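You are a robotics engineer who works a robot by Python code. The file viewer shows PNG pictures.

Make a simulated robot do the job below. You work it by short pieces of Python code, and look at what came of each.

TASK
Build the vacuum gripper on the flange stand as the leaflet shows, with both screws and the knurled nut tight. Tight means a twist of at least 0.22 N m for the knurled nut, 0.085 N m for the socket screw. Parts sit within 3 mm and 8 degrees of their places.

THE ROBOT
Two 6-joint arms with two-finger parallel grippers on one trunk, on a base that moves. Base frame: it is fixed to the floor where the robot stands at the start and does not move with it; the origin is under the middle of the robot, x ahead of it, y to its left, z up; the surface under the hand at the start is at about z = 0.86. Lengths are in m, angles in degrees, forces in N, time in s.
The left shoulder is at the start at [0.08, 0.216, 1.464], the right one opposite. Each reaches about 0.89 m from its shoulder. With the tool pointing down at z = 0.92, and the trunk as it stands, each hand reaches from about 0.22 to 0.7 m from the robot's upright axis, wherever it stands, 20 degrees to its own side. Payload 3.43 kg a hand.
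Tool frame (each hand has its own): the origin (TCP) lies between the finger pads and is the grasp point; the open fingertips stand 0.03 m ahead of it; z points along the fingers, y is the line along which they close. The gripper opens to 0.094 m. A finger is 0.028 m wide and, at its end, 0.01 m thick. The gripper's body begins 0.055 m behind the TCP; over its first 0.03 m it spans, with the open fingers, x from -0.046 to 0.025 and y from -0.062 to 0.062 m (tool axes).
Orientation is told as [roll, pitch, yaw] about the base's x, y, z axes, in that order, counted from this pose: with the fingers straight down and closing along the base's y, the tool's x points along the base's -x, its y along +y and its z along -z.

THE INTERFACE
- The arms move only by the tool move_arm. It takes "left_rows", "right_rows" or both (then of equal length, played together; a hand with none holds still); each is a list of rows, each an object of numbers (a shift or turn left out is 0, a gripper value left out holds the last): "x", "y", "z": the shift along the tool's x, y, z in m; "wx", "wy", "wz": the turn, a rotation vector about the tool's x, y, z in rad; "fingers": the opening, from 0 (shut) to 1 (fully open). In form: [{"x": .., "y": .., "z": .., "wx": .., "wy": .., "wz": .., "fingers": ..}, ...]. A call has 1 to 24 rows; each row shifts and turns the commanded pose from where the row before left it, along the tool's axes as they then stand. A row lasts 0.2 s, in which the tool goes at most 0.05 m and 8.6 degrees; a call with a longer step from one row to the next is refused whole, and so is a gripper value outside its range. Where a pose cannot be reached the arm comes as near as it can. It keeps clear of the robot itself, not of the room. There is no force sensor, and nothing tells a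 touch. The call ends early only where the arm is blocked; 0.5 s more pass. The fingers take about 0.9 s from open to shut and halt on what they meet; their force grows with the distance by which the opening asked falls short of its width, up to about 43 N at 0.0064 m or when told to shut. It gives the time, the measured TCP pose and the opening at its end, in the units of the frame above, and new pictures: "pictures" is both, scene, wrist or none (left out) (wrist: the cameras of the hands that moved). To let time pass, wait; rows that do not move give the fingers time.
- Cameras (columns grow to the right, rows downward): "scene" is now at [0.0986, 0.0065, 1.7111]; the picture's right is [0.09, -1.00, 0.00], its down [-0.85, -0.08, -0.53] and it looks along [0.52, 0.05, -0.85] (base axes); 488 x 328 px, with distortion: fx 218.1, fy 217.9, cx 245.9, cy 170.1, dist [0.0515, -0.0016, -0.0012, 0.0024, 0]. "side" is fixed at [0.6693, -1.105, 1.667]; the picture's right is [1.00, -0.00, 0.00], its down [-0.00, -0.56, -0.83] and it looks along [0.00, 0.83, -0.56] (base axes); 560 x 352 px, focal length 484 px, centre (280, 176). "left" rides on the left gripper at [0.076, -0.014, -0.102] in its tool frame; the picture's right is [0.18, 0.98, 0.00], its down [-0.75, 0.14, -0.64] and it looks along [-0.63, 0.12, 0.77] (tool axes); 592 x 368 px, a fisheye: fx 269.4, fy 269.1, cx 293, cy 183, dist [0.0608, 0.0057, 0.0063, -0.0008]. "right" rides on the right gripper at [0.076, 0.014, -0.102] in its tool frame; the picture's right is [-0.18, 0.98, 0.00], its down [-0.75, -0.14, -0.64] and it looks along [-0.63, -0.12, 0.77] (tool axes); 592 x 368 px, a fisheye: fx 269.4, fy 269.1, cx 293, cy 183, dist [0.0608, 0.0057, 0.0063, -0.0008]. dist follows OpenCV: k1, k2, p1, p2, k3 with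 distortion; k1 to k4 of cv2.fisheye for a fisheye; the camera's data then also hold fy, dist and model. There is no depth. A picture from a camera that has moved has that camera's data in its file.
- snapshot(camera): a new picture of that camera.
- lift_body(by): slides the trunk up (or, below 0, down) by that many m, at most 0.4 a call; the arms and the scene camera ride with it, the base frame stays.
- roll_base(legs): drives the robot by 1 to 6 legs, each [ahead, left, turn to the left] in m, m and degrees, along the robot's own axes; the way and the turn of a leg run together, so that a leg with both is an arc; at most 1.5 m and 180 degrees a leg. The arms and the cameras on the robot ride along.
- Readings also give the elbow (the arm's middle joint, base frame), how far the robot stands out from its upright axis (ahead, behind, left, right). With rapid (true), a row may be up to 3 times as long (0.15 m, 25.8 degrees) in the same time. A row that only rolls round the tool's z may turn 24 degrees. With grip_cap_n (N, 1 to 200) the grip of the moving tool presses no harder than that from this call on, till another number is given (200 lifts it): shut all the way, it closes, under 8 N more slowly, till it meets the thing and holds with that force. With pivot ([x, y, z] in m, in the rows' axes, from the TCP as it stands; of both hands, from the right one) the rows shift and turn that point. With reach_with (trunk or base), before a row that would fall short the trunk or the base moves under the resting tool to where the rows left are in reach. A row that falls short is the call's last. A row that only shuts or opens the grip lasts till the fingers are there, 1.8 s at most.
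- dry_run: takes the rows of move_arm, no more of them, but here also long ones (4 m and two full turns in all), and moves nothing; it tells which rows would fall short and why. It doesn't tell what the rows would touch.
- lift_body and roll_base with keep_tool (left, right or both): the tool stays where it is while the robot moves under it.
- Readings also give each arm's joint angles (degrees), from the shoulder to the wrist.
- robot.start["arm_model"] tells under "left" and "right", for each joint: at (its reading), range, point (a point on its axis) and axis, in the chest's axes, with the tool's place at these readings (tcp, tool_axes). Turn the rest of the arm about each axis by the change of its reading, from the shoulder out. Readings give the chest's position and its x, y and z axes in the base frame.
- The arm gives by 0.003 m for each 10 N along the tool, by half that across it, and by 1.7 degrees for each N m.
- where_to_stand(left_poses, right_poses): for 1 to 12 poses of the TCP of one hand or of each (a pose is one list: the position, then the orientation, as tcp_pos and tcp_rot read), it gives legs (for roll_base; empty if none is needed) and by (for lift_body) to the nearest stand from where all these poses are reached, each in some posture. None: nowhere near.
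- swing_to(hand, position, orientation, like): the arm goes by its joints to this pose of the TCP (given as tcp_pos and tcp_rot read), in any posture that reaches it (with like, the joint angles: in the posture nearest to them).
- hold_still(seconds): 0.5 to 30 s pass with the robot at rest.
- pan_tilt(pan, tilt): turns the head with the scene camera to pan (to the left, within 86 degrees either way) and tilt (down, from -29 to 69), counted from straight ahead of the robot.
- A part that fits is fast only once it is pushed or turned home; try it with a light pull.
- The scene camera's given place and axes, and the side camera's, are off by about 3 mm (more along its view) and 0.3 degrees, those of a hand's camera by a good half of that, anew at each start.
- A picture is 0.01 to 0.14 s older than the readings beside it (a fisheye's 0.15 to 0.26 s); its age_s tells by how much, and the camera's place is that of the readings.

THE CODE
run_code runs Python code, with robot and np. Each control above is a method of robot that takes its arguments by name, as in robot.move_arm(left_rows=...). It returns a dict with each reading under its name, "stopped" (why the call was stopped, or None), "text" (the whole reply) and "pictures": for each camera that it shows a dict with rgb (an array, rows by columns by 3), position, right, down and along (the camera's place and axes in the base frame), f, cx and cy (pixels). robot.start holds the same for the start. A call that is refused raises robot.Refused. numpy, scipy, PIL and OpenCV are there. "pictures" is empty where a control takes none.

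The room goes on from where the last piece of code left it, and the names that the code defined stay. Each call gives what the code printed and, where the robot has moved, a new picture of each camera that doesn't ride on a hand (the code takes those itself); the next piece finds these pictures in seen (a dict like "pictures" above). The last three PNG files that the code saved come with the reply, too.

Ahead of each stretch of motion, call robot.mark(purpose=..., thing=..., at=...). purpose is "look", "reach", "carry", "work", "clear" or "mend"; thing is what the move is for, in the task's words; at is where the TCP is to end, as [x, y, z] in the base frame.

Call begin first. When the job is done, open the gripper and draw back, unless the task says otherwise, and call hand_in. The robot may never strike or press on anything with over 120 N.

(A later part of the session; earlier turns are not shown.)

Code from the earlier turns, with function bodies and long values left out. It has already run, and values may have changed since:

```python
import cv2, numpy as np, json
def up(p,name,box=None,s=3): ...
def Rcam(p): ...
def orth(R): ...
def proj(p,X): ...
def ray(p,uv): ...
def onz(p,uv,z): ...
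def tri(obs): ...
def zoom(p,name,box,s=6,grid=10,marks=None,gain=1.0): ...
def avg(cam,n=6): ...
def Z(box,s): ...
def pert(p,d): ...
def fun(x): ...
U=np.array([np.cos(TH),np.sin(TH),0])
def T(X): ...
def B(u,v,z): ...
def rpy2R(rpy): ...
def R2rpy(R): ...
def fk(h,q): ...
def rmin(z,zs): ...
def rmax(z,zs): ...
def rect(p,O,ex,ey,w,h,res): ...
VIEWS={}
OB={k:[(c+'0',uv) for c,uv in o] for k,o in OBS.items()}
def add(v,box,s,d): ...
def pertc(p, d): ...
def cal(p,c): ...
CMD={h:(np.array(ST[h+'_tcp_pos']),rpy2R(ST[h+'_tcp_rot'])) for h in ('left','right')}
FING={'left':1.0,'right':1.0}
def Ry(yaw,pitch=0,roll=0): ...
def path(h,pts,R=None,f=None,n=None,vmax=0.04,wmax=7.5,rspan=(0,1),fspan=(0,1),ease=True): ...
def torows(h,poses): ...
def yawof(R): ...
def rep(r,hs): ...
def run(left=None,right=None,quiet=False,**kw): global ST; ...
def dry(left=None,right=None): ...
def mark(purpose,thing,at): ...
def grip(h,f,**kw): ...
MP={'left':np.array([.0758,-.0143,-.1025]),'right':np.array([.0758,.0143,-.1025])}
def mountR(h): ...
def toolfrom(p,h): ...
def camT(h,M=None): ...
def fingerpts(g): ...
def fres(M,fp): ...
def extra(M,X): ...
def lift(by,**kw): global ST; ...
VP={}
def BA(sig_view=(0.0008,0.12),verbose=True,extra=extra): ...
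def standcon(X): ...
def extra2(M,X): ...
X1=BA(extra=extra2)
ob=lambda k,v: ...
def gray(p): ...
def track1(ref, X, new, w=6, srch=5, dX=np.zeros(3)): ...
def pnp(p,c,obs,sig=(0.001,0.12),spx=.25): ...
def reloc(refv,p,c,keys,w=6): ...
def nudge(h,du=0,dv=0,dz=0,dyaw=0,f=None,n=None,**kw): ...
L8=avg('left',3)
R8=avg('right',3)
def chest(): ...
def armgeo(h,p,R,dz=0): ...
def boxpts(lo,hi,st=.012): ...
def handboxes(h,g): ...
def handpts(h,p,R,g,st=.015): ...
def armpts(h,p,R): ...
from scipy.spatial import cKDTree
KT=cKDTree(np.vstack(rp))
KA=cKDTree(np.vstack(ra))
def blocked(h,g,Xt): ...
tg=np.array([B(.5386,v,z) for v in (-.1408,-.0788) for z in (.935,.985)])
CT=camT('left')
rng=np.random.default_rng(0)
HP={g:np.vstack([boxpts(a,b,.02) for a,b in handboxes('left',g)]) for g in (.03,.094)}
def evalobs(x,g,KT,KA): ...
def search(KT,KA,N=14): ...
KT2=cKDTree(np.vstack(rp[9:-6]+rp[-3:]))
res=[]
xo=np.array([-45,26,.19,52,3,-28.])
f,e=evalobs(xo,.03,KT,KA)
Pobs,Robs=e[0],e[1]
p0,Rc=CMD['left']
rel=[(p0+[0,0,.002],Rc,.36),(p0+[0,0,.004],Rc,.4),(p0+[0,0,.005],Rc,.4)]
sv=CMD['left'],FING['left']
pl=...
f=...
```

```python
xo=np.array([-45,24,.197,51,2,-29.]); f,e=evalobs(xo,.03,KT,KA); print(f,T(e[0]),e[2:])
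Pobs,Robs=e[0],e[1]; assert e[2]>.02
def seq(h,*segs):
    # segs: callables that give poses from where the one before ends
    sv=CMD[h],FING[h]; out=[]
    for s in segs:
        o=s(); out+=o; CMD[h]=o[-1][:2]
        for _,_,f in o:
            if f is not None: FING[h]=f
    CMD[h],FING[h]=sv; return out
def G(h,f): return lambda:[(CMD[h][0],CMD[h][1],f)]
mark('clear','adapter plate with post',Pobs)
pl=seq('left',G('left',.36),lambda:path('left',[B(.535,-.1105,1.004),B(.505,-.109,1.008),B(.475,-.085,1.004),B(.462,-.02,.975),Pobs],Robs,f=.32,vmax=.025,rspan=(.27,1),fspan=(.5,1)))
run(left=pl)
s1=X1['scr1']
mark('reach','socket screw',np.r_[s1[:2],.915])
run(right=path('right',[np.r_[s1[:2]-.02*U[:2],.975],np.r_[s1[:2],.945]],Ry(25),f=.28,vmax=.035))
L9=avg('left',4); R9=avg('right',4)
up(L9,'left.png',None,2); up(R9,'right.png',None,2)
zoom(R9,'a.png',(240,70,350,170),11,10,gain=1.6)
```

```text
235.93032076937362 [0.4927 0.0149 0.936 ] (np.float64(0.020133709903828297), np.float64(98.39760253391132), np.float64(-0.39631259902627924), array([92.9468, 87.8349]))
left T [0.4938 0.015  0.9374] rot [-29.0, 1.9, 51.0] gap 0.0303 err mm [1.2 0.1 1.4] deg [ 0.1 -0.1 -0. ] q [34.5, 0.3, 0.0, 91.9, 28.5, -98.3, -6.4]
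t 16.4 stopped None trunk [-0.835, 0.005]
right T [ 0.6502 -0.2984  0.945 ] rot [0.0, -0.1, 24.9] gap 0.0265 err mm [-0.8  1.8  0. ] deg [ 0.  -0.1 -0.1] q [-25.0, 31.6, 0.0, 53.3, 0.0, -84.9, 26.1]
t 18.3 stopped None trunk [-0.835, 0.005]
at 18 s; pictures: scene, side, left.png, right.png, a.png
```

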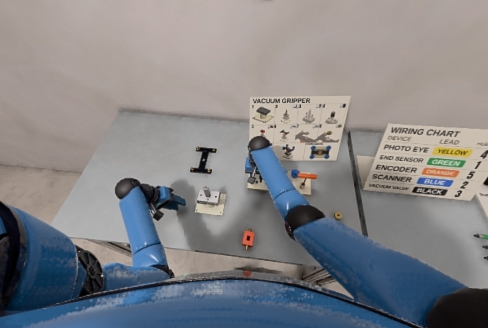

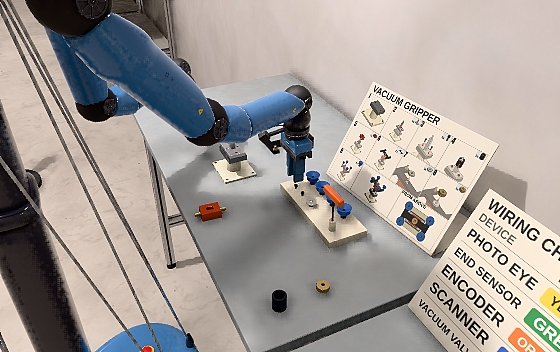

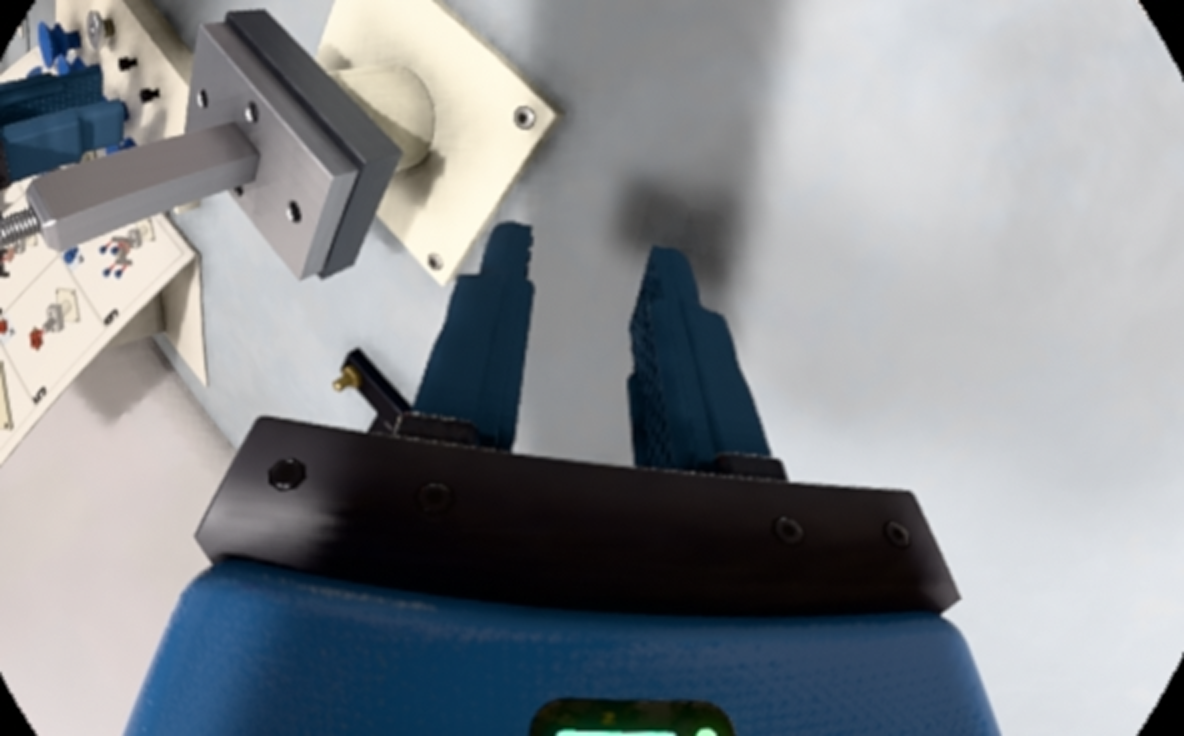

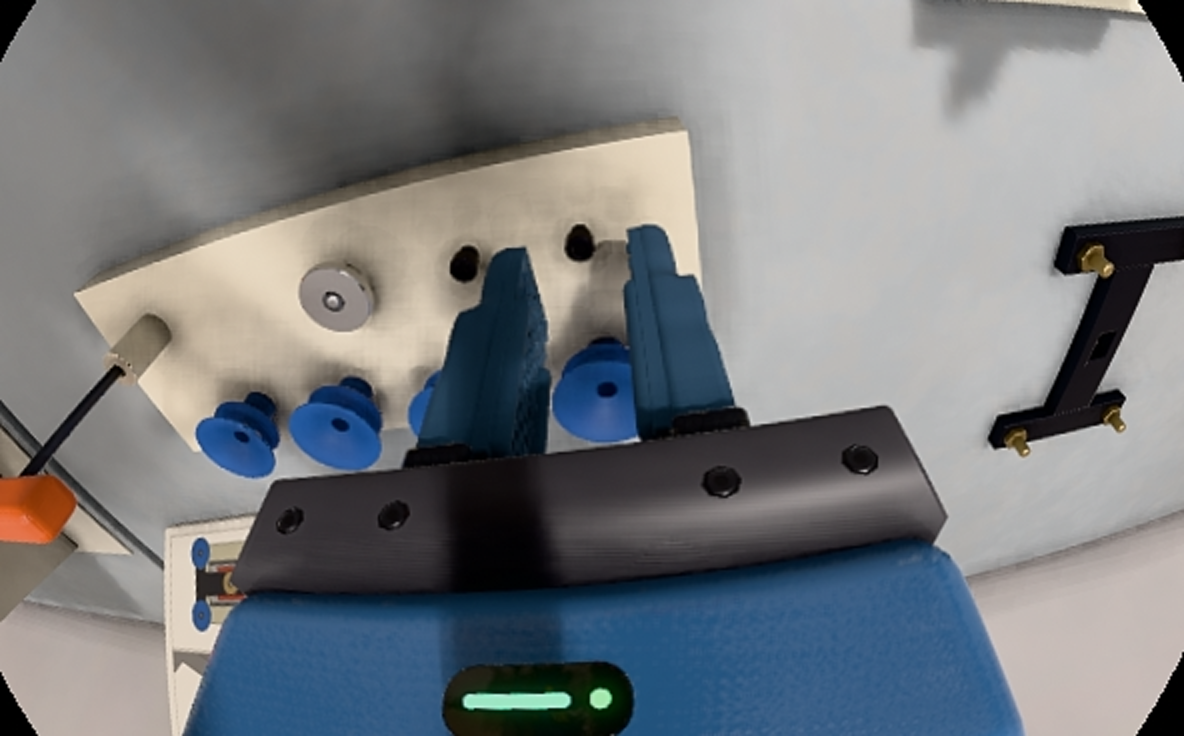

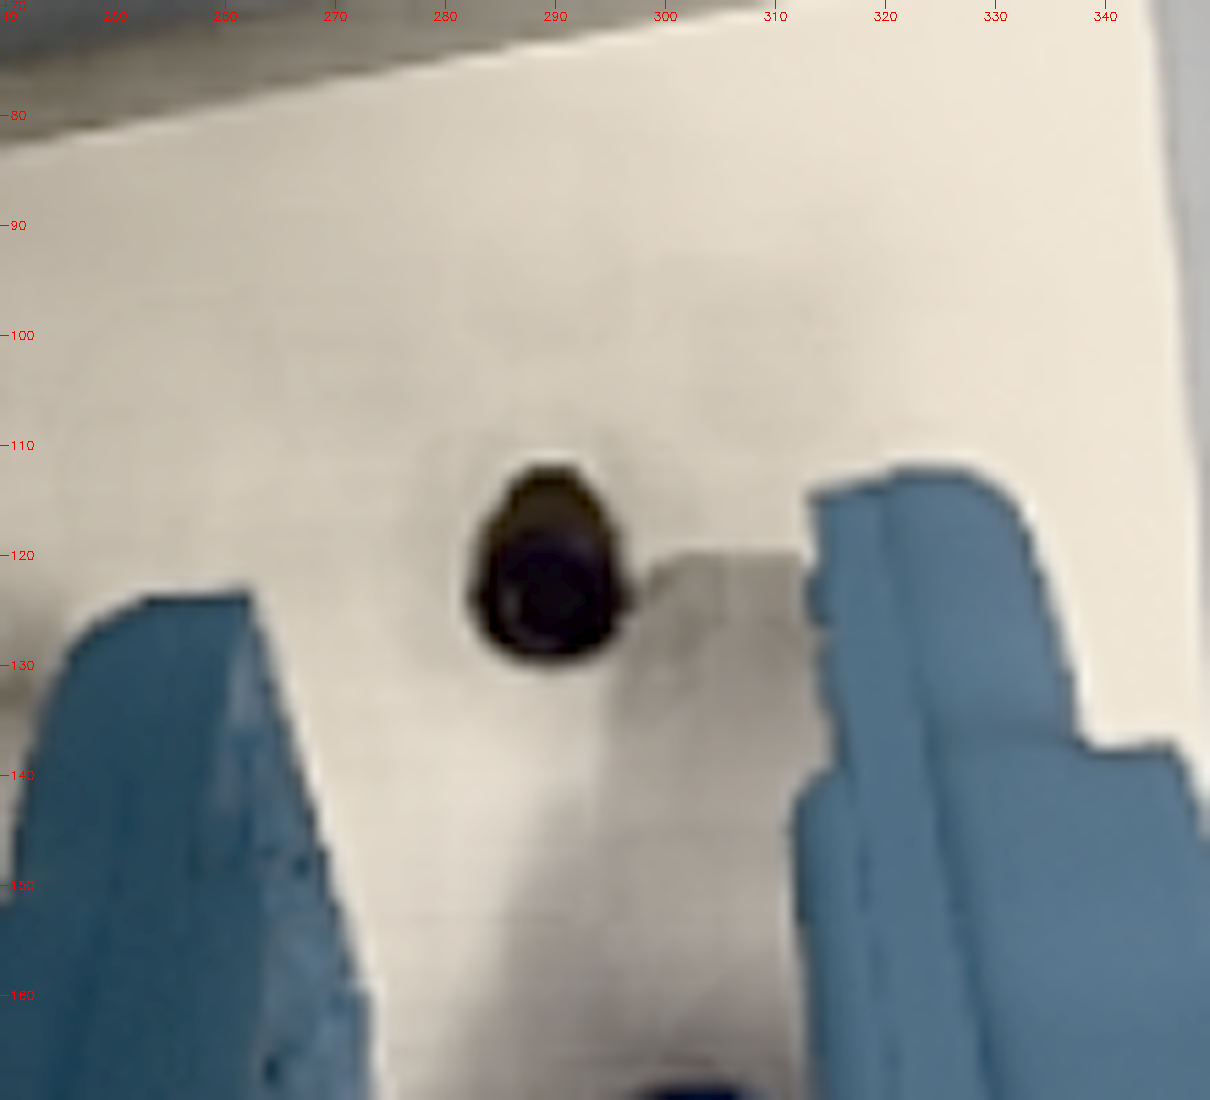

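```python
VIEWS['left9']=('left',L9); VIEWS['right9']=('right',R9)
zoom(L9,'a.png',(80,0,290,150),7,10,gain=1.2)
zoom(L9,'b.png',(10,0,110,130),10,10,gain=1.2)
zoom(R9,'c.png',(0,50,360,280),4,10,gain=1.3)
```

```text
at 18 s; pictures: a.png, b.png, c.png
```

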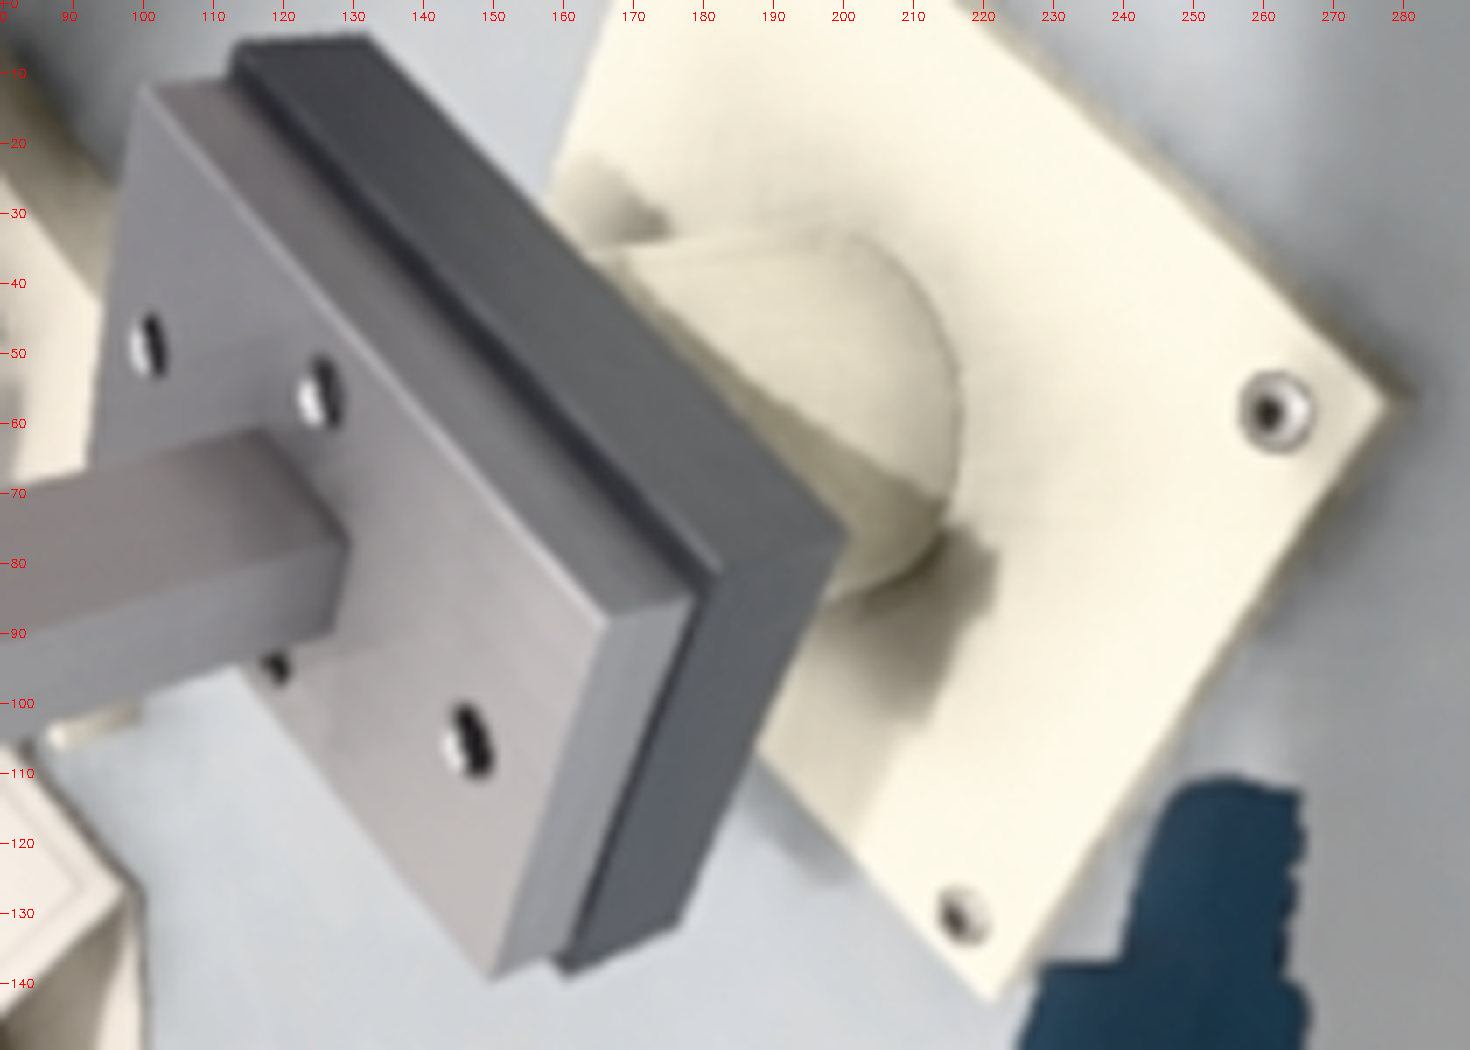

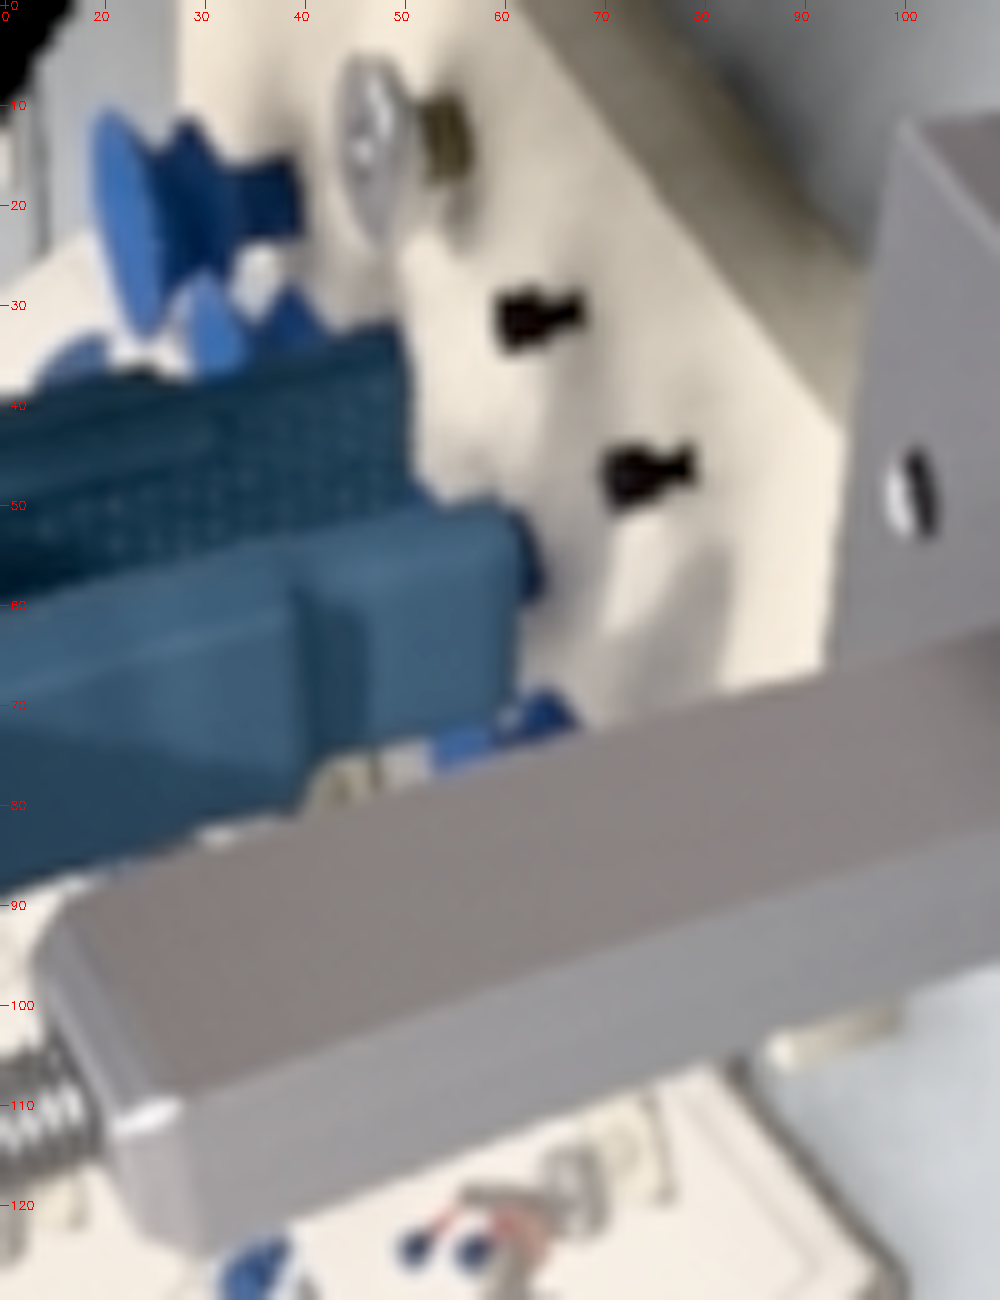

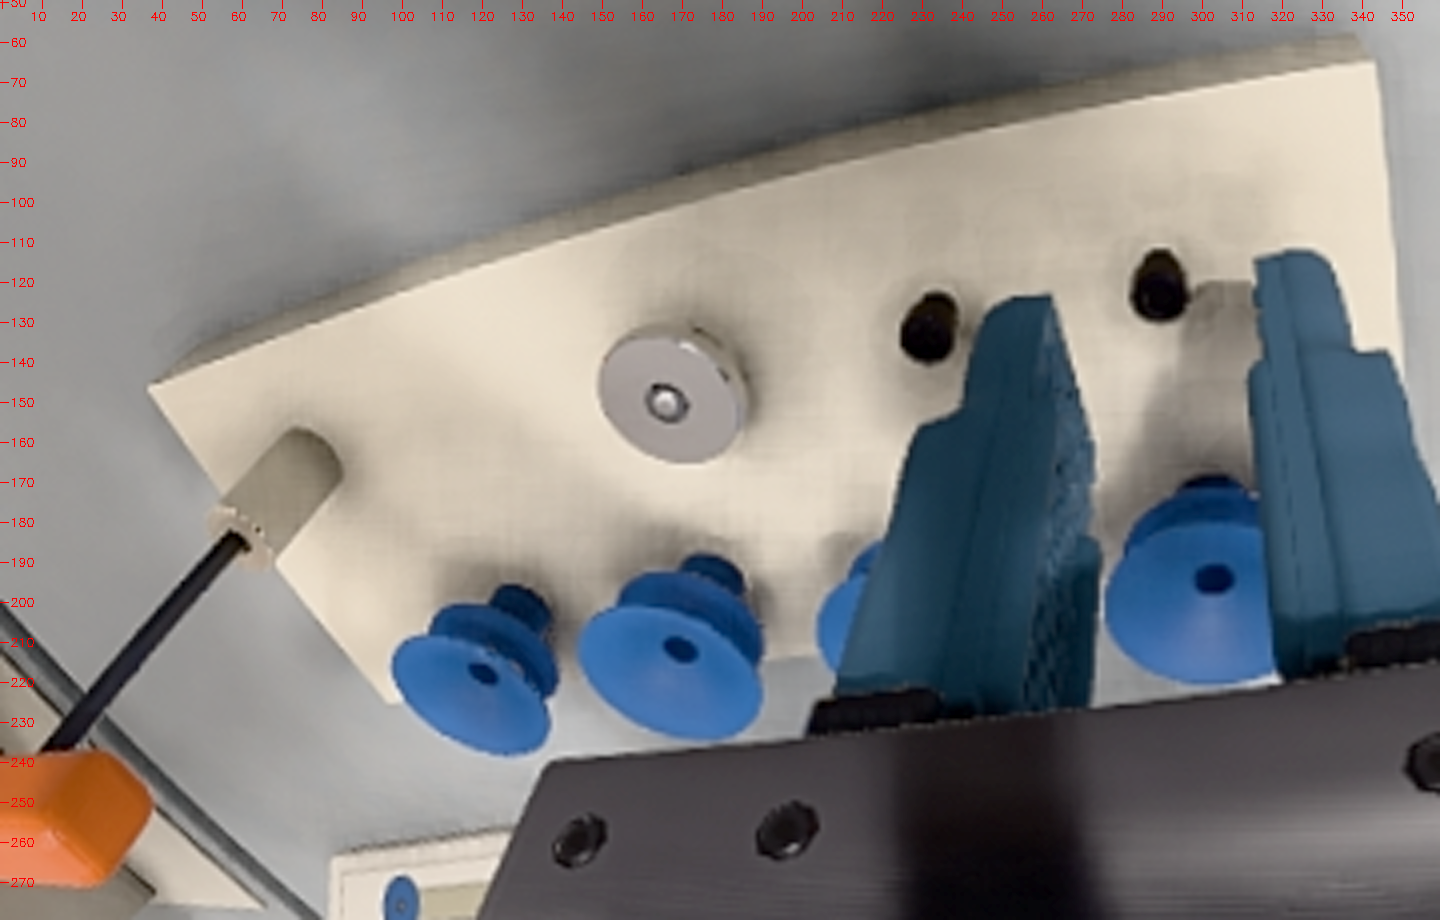

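```python
add('left9',(80,0),7,dict(bNL=(1269,414),bFL=(956,917),cNL=(1390,405),cFL=(989,1004),uNL=(852,537),tNL=(722,576),uNR=(368,34),tNR=(236,44),tFL=(566,980),ahR=(147,346),ahN=(319,393),ahL=(467,742),aNR=(143,84),aNL=(607,623),aFL=(490,982)))
add('left9',(10,0),10,dict(scr1=(613,483),scr2=(507,322),wash=(366,143),cup4=(128,222)))
add('right9',(240,70),11,dict(scr1=(548,597)))
add('right9',(0,50),4,dict(scr2=(927,339),wash=(666,403),trayNL=(1376,62),trayNR=(147,387),keyhold=(240,538),cup3=(671,668),cup4=(471,693)))
add('right9',(0,0),2,dict(HNR=(1106,269),HFR=(1024,451),HFL=(1119,426)))
VIEWS['right8']=('right',R8); VIEWS['left8']=('left',L8)
add('right8',(440,0),8,dict(bNR=(400,97),bNL=(944,142),bFR=(325,668),uNR=(658,269),uFR=(577,692),tFR=(651,745),cNL=(985,82),cFR=(261,721),ahR=(827,556),ahN=(1036,434),ahF=(964,682),aNR=(806,358),aFR=(717,742)))
add('left8',(205,30),7,dict(bNL=(1091,110),cNL=(1173,56),uNR=(234,155),uNL=(1067,299),tNR=(204,193),tNL=(1108,353),ahR=(285,519),ahL=(931,625),ahN=(646,410),aNR=(188,258),aNL=(1111,428),aFR=(154,720)))
for k in ('scr1','scr2'): OB[k]=[o for o in OB[k] if o[0] in('left9','right9','left1','right1')]
X1=BA(extra=extra2)
for k in ['scr1','scr2','wash','trayNL','trayNR','keyhold','hR','hL','ahR','ahL','ahN','cup1','cup2','cup3','cup4']: print(k,T(X1[k]))
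def toolof(q,h):
    # tool pose from a located camera
    ct=camT(h); Rt=orth(Rcam(q)).T@orth(Rcam(ct)); return q['position']-Rt@ct['position'],Rt
tp,tR=toolof(VP['right9'],'right'); print(T(tp),R2rpy(tR),tR.T@(X1['scr1']-tp),T(CMD['right'][0]))
```

```text
scene [-0.13  3.36 -4.1 ] [-0.065 -0.313  0.18 ]
side [ 0.69 -1.07  2.24] [-0.1   -0.031  0.245]
left [ 0.08 -1.2   3.  ] [-0.044  0.226  0.227]
right [ 0.68 -0.51 -2.57] [-0.058 -0.029  0.037]
left0 rms 0.22 [0.77 0.38 0.32] [-0.08   0.056 -0.046] []
left1 rms 0.24 [-0.41  0.93  0.63] [-0.033 -0.264  0.022] [('cNL', [-0.2, 0.8])]
left2 rms 0.12 [-0.24 -1.17 -0.46] [ 0.088 -0.126  0.082] []
left3 rms 0.08 [0.46 0.05 0.33] [-0.033  0.019  0.029] []
left6 rms 0.20 [ 1.12  1.44 -0.89] [ 0.048  0.235 -0.092] []
left8 rms 0.26 [ 0.01 -0.05  0.92] [-0.046  0.002  0.049] [('uNL', [0.7, 0.8])]
left9 rms 0.23 [-0.42 -0.59 -0.19] [-0.004  0.12  -0.011] []
right0 rms 0.27 [-0.88 -0.06  0.25] [ 0.042 -0.036 -0.008] [('cNL', [0.1, -0.9])]
right1 rms 0.28 [-1.64  0.58  3.13] [ 0.094 -0.04   0.079] [('pinF', [0.5, -0.7])]
right6 rms 0.17 [ 0.33  0.41 -0.28] [-0.074 -0.01   0.098] []
right8 rms 0.19 [-0.03  0.22 -0.07] [-0.022 -0.04   0.074] []
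right9 rms 0.14 [-0.08 -1.03 -0.36] [ 0.016 -0.004 -0.047] []
scene0 rms 0.31 [-0.01  0.24 -0.29] [-0.01  -0.05   0.029] [('HNR', [-0.3, -1.0]), ('HFR', [-0.1, -0.9])]
side0 rms 0.21 [ 0. -0.  0.] [-0. -0.  0.] []
scr1 [ 0.652 -0.3    0.891]
scr2 [ 0.6517 -0.3402  0.8906]
wash [ 0.6512 -0.3905  0.8941]
trayNL [ 0.6223 -0.2598  0.8803]
trayNR [ 0.6196 -0.5399  0.8794]
keyhold [ 0.6498 -0.5002  0.9089]
hR [ 0.5386 -0.1405  0.9304]
hL [ 0.5392 -0.0784  0.9304]
ahR [ 0.538  -0.1405  0.9408]
ahL [ 0.5387 -0.0787  0.941 ]
ahN [ 0.5223 -0.1095  0.941 ]
cup1 [ 0.7053 -0.3012  0.9095]
cup2 [ 0.7043 -0.3567  0.9096]
cup3 [ 0.7026 -0.4118  0.9088]
cup4 [ 0.7033 -0.4691  0.9083]
[ 0.6499 -0.2978  0.9442] [-0.0071  0.1001 25.08  ] [-0.0022 -0.0022  0.0532] [ 0.651  -0.3002  0.945 ]
at 18 s; pictures: none, as the robot has not moved
```

```python
def setcmd(h,tp):
    # take the located tool position as the commanded one (free air only)
    CMD[h]=(np.array(tp,float),CMD[h][1])
setcmd('right',tp)
tgt=np.r_[X1['scr1'][:2],.915]
run(right=path('right',[tgt+[0,0,.012],tgt],Ry(25),f=.2,vmax=.012))
R10=avg('right',3); L10=avg('left',3)
zoom(R10,'a.png',(240,90,350,190),10,10,gain=1.6,marks=proj(camT('right'),[[0,0,.024],[0,0,.029],[0,0,.035]])); zoom(L10,'b.png',(10,0,110,100),10,10,gain=1.2)
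```

```text
right T [ 0.6522 -0.3023  0.9159] rot [0.0, 0.0, 24.9] gap 0.0229 err mm [ 0.2 -2.3  0.9] deg [ 0.  -0.  -0.1] q [-24.5, 33.9, 0.0, 44.1, 0.0, -78.1, 25.6]
t 19.9 stopped None trunk [-0.835, 0.005]
at 20 s; pictures: scene, side, a.png, b.png
```

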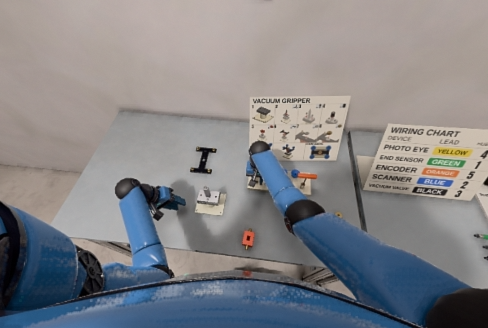

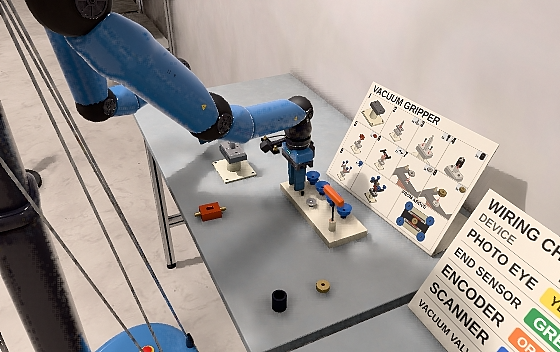

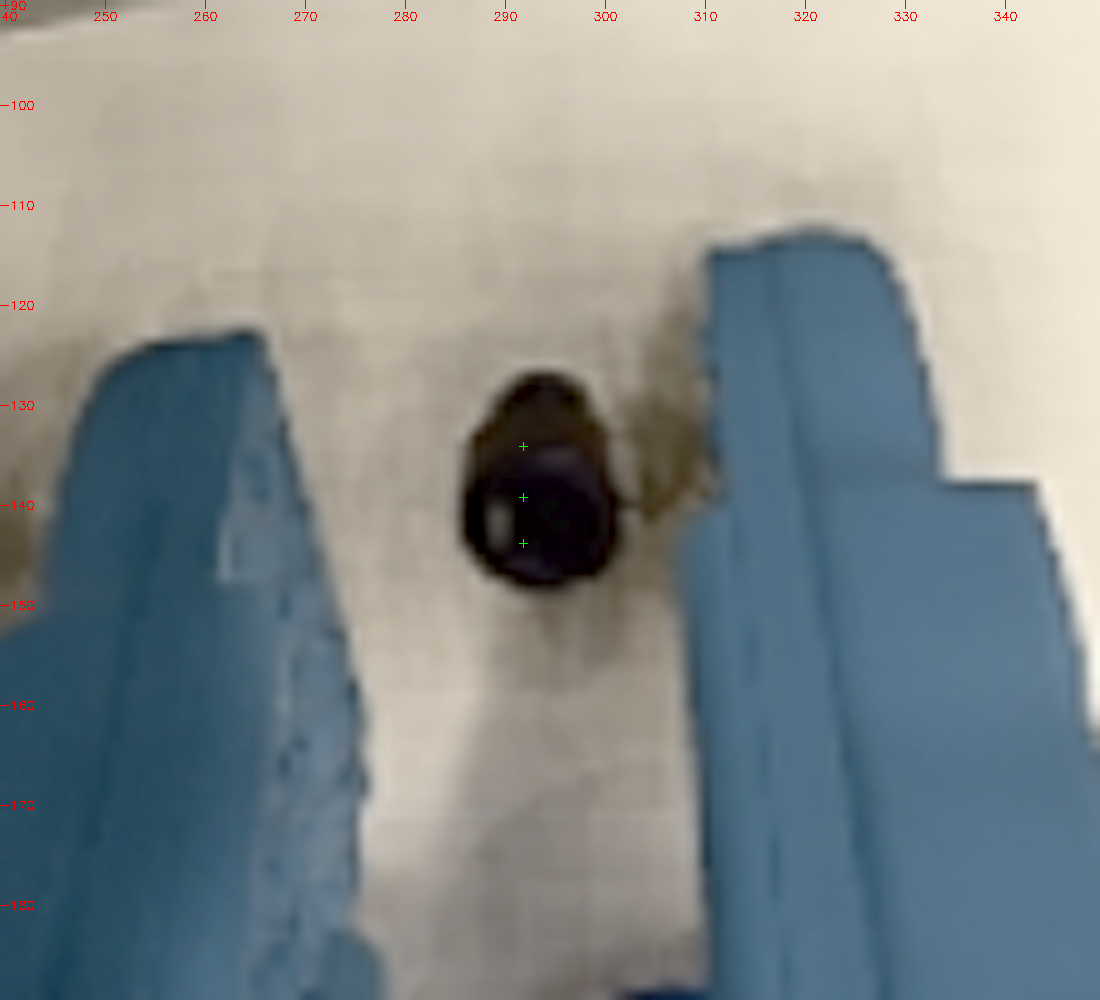

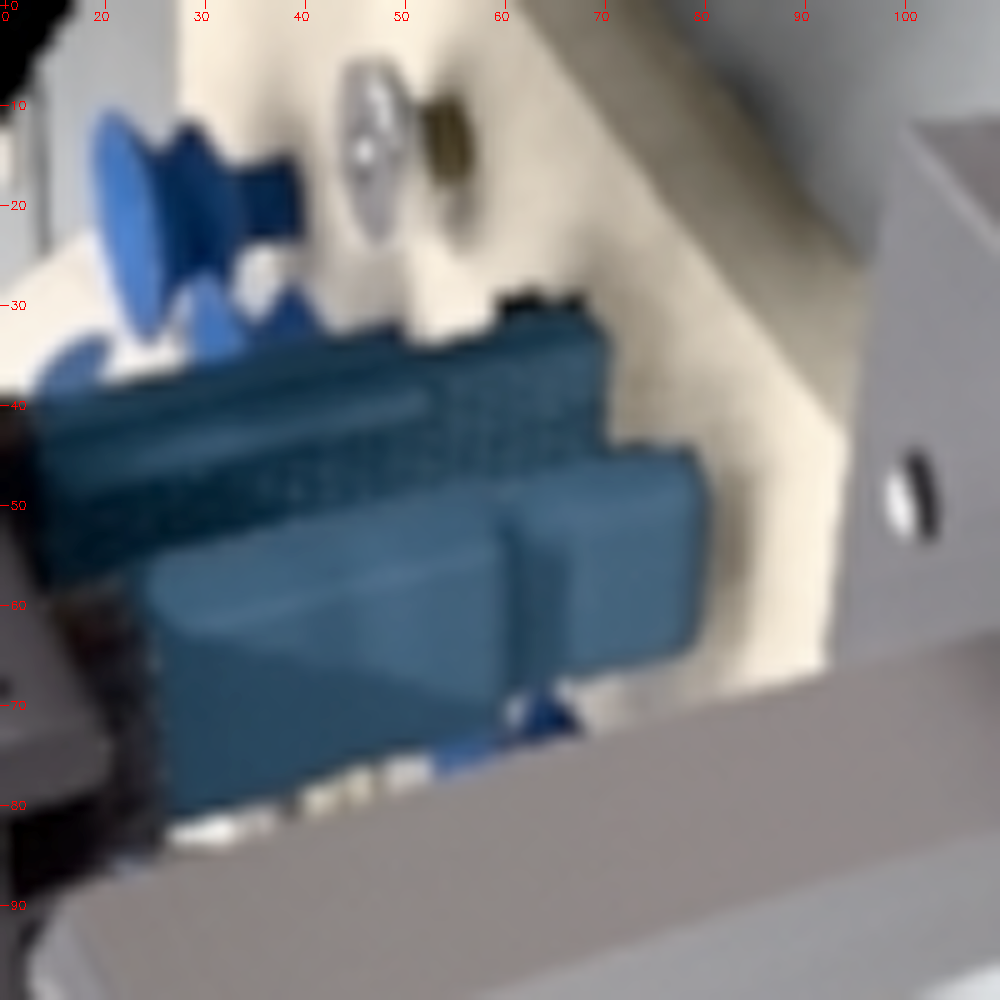

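```python
q=reloc('right9',R10,'right',['scr1','scr2','wash','trayNL','trayNR','cup3','cup4','HNR','keyhold'],7)
tp,tR=toolof(q,'right'); print(T(tp),R2rpy(tR),tR.T@(X1['scr1']-tp),T(CMD['right'][0]))
```

```text
lost cup3 0.71
lost HNR 0.7
right res [ 0.06 -0.33 -0.02  0.11 -0.02 -0.2   0.01  0.16  0.07  0.01 -0.43  0.78  0.26 -0.15] d mm [ 0.6 -0.7 -0.4] [-0.11  0.    0.01]
[ 0.6526 -0.3013  0.9163] [-0.0277 -0.0246 25.057 ] [0.0006 0.0013 0.0253] [ 0.652 -0.3    0.915]
at 20 s; pictures: none, as the robot has not moved
```

```python
setcmd('right',tp)
pl=seq('right',lambda:path('right',[tp+tR@[.0005,.001,.001]],n=1),G('right',0.0))
run(right=pl,grip_cap_n=15)
R11=avg('right',3)
mark('carry','socket screw',B(.5388,-.0787,.978))
run(right=path('right',[CMD['right'][0]+[0,0,.028]],n=4))
R12=avg('right',3); L12=avg('left',3)
mk=proj(camT('right'),[[0,0,.024],[0,0,.029],[0,0,.045]])
zoom(R11,'a.png',(260,100,330,170),12,10,gain=1.6,marks=mk); zoom(R12,'b.png',(260,100,330,170),12,10,gain=1.6,marks=mk); zoom(L12,'c.png',(10,0,110,100),10,10,gain=1.2)
```

```text
right T [ 0.6518 -0.3014  0.9147] rot [-0.1, 0.0, 24.9] gap 0.0084 err mm [-0.2 -1.1 -0.6] deg [-0.1 -0.  -0.1] q [-24.7, 34.2, 0.0, 43.2, 0.0, -77.6, 25.8]
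t 21.1 stopped None trunk [-0.835, 0.005]
right T [ 0.6528 -0.302   0.943 ] rot [-0.1, 0.0, 24.9] gap 0.0084 err mm [ 0.7 -1.8 -0.3] deg [-0.1 -0.  -0.1] q [-24.6, 32.1, 0.0, 52.2, 0.0, -84.5, 25.7]
t 22.5 stopped None trunk [-0.835, 0.005]
at 23 s; pictures: scene, side, a.png, b.png, c.png
```

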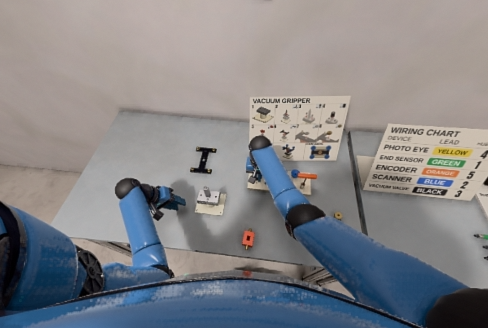

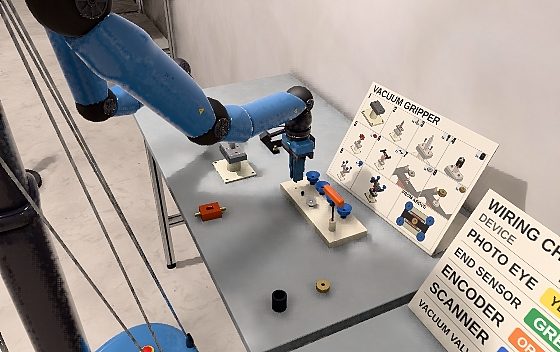

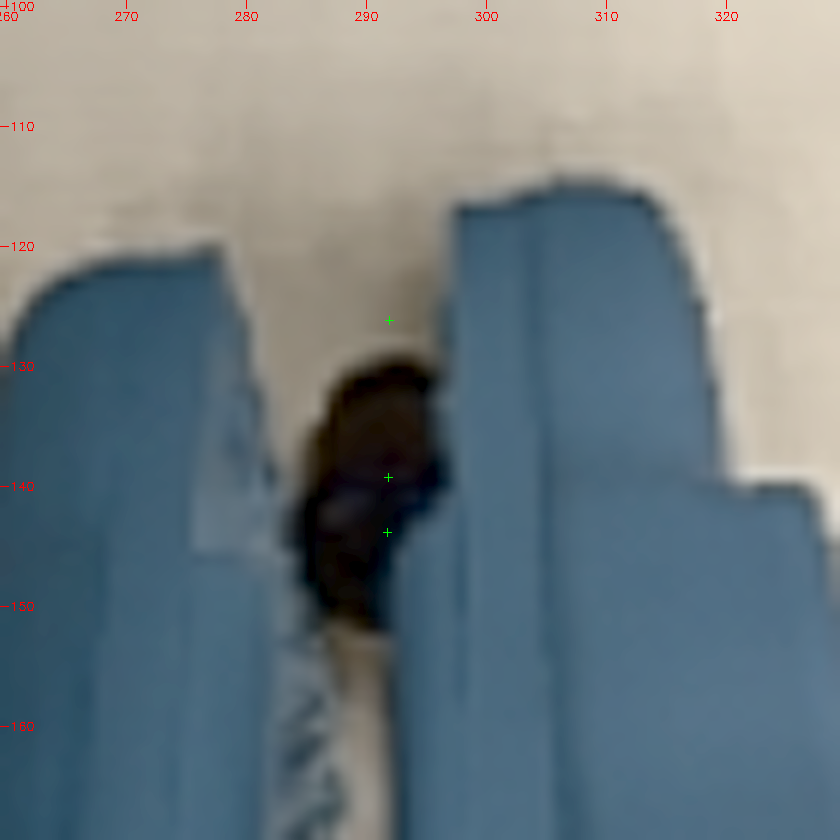

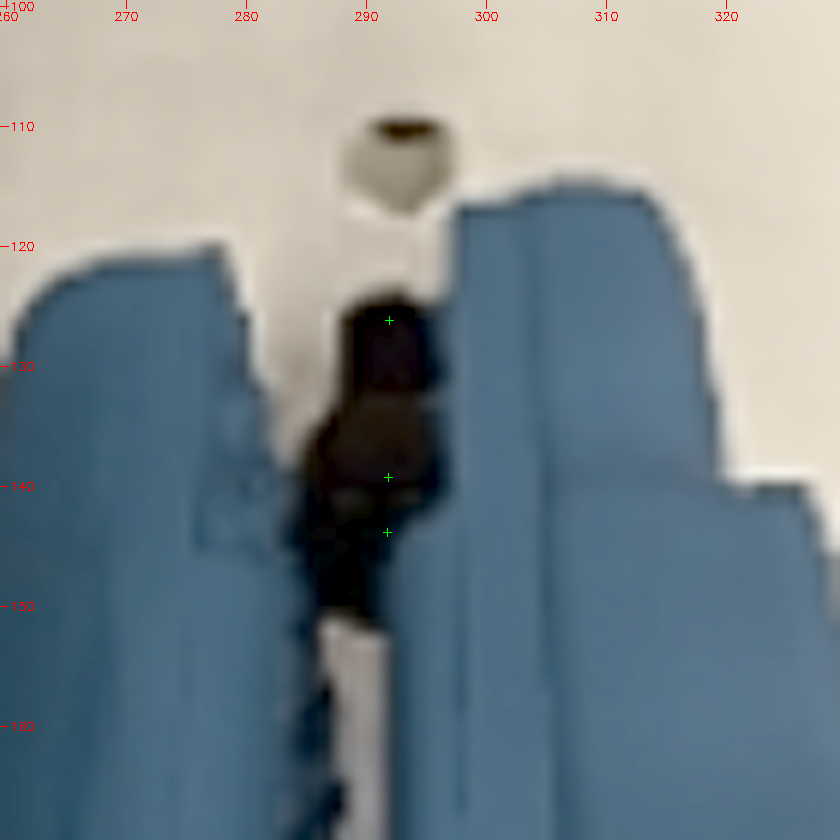

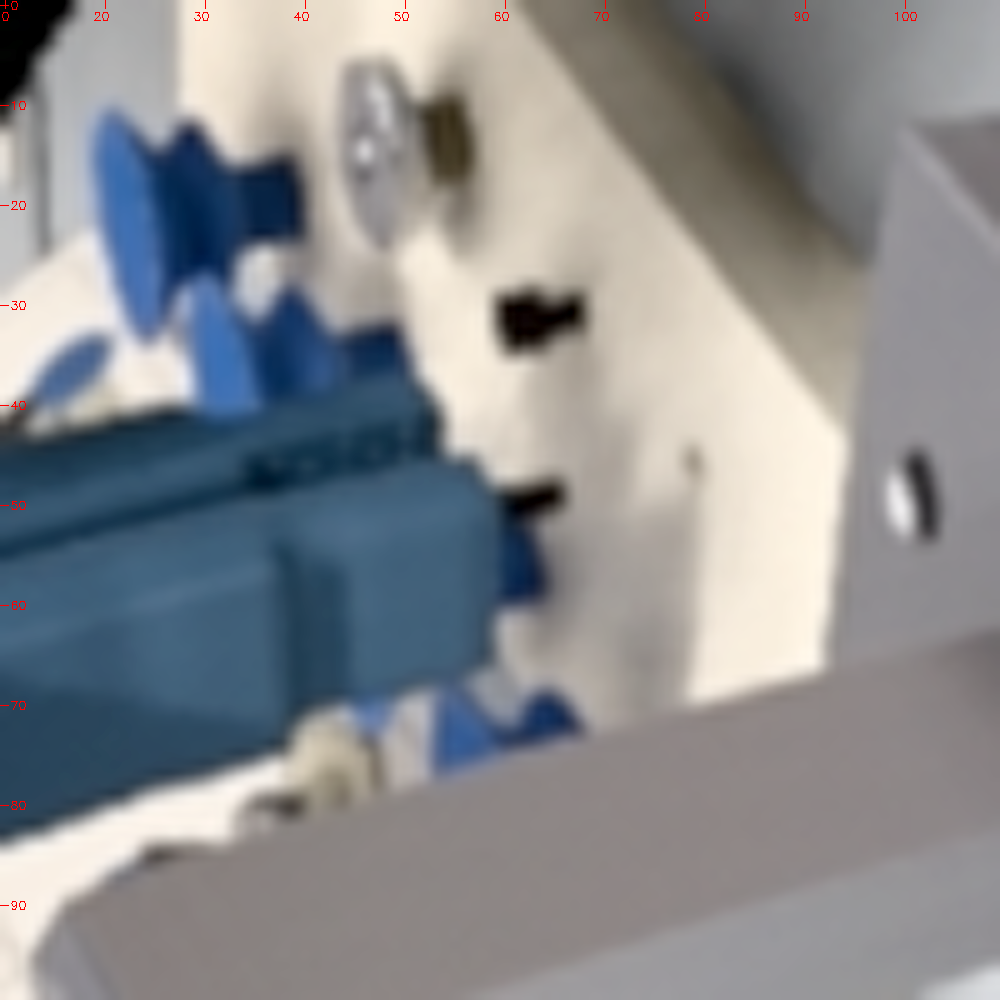

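```python
STATIC=[np.array([B(*x) for x in boxpts((.5326,-.1185,.94),(.5446,-.1005,1.026),.004)]),np.array([B(*x) for x in boxpts((.51,-.153,.915),(.567,-.066,.941),.005)])]
def check(h,pl,g=None,extra_static=None,show=True):
    o='left' if h=='right' else 'right'
    ko=cKDTree(handpts(o,*CMD[o],FING[o]*.094,.01)); ka=cKDTree(armpts(o,*CMD[o])); ks=cKDTree(np.vstack(STATIC+(extra_static or [])))
    gg=FING[h]*.094 if g is None else g; out=[]; pp=CMD[h]
    for p,R,f in pl:
        if f is not None and g is None: gg=f*.094
        hp=handpts(h,p,R,gg,.006); a=armgeo(h,p,R)
        if a is None: out.append((*T(p),yawof(R),-1,-1,-1,-1)); continue
        ap=armpts(h,p,R)
        out.append((*T(p),yawof(R),min(ko.query(hp)[0].min(),ka.query(hp)[0].min()-.05,ko.query(ap)[0].min()-.05,ka.query(ap)[0].min()-.1),ks.query(hp)[0].min(),a['j6'],a['D']))
    out=np.array(out)
    if show: print(np.round(out,3))
    else: print('rows',len(out),'min other hand %.3f static %.3f; j6 max %.0f D max %.3f'%(out[:,4].min(),out[:,5].min(),out[:,6].max(),out[:,7].max()))
    return out
HL=(X1['hL']+X1['ahL'])/2; HR=(X1['hR']+X1['ahR'])/2
pl=path('right',[B(.62,-.25,1.02),B(.565,-.14,1.078),B(.54,-.078,1.07),B(.539,-.076,1.03),np.r_[HL[:2],.993]],Ry(-65),vmax=.04,rspan=(0,.8),wmax=8.3)
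check('right',pl,g=.0085); dry(right=pl)
```

```text
[[  0.649  -0.296   0.952  22.16    0.248   0.12   87.26    0.634]
 [  0.645  -0.29    0.965  18.117   0.238   0.123  89.911   0.626]
 [  0.64   -0.282   0.979  13.021   0.225   0.119  92.914   0.618]
 [  0.633  -0.272   0.995   7.022   0.212   0.11   95.991   0.609]
 [  0.625  -0.259   1.011   0.27    0.2     0.104  98.865   0.601]
 [  0.616  -0.243   1.026  -7.083   0.187   0.098 101.326   0.594]
 [  0.606  -0.224   1.041 -14.888   0.175   0.094 103.675   0.589]
 [  0.595  -0.203   1.057 -22.994   0.165   0.082 105.679   0.586]
 [  0.583  -0.179   1.069 -31.25    0.158   0.059 106.955   0.587]
 [  0.572  -0.155   1.077 -39.506   0.139   0.037 107.17    0.591]
 [  0.56   -0.129   1.078 -47.612   0.117   0.022 106.048   0.599]
 [  0.548  -0.099   1.076 -55.417   0.085   0.02  103.585   0.613]
 [  0.541  -0.079   1.071 -62.77    0.062   0.017 101.245   0.624]
 [  0.539  -0.077   1.058 -65.      0.054   0.01   98.705   0.63 ]
 [  0.539  -0.076   1.033 -65.      0.052   0.011  94.278   0.64 ]
 [  0.539  -0.076   1.016 -65.      0.05    0.01   91.006   0.647]
 [  0.539  -0.077   1.003 -65.      0.044   0.009  88.394   0.652]
 [  0.539  -0.079   0.993 -65.      0.04    0.008  86.502   0.656]]
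every row is in reach
at 23 s; pictures: scene, side
```

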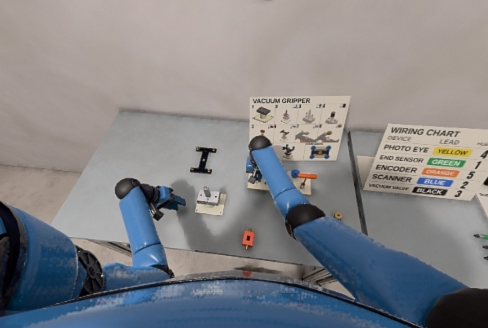

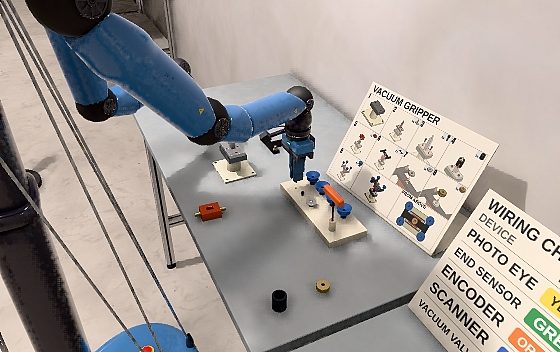

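```python
pl=path('right',[B(.62,-.25,1.025),B(.567,-.14,1.086),B(.54,-.075,1.078),B(.539,-.073,1.035),np.r_[HL[:2],.993]],Ry(-65),vmax=.04,rspan=(0,.8),wmax=8.3)
check('right',pl,g=.0085,show=False)
run(right=pl)
R13=avg('right',4); L13=avg('left',4)
up(R13,'right.png',None,2)
zoom(R13,'b.png',(260,95,330,165),12,10,gain=1.6,marks=mk); zoom(L13,'c.png',(100,70,180,140),13,10,gain=1.3)
```

```text
rows 18 min other hand 0.040 static 0.008; j6 max 108 D max 0.656
right T [ 0.5406 -0.0791  0.9931] rot [-0.2, 0.3, -65.0] gap 0.0084 err mm [ 1.7 -0.6  0.1] deg [0.2 0.3 0. ] q [-49.7, 42.0, 0.0, 43.7, 0.4, -85.6, 140.8]
t 26.6 stopped None trunk [-0.835, 0.005]
at 27 s; pictures: scene, side, right.png, b.png, c.png
```

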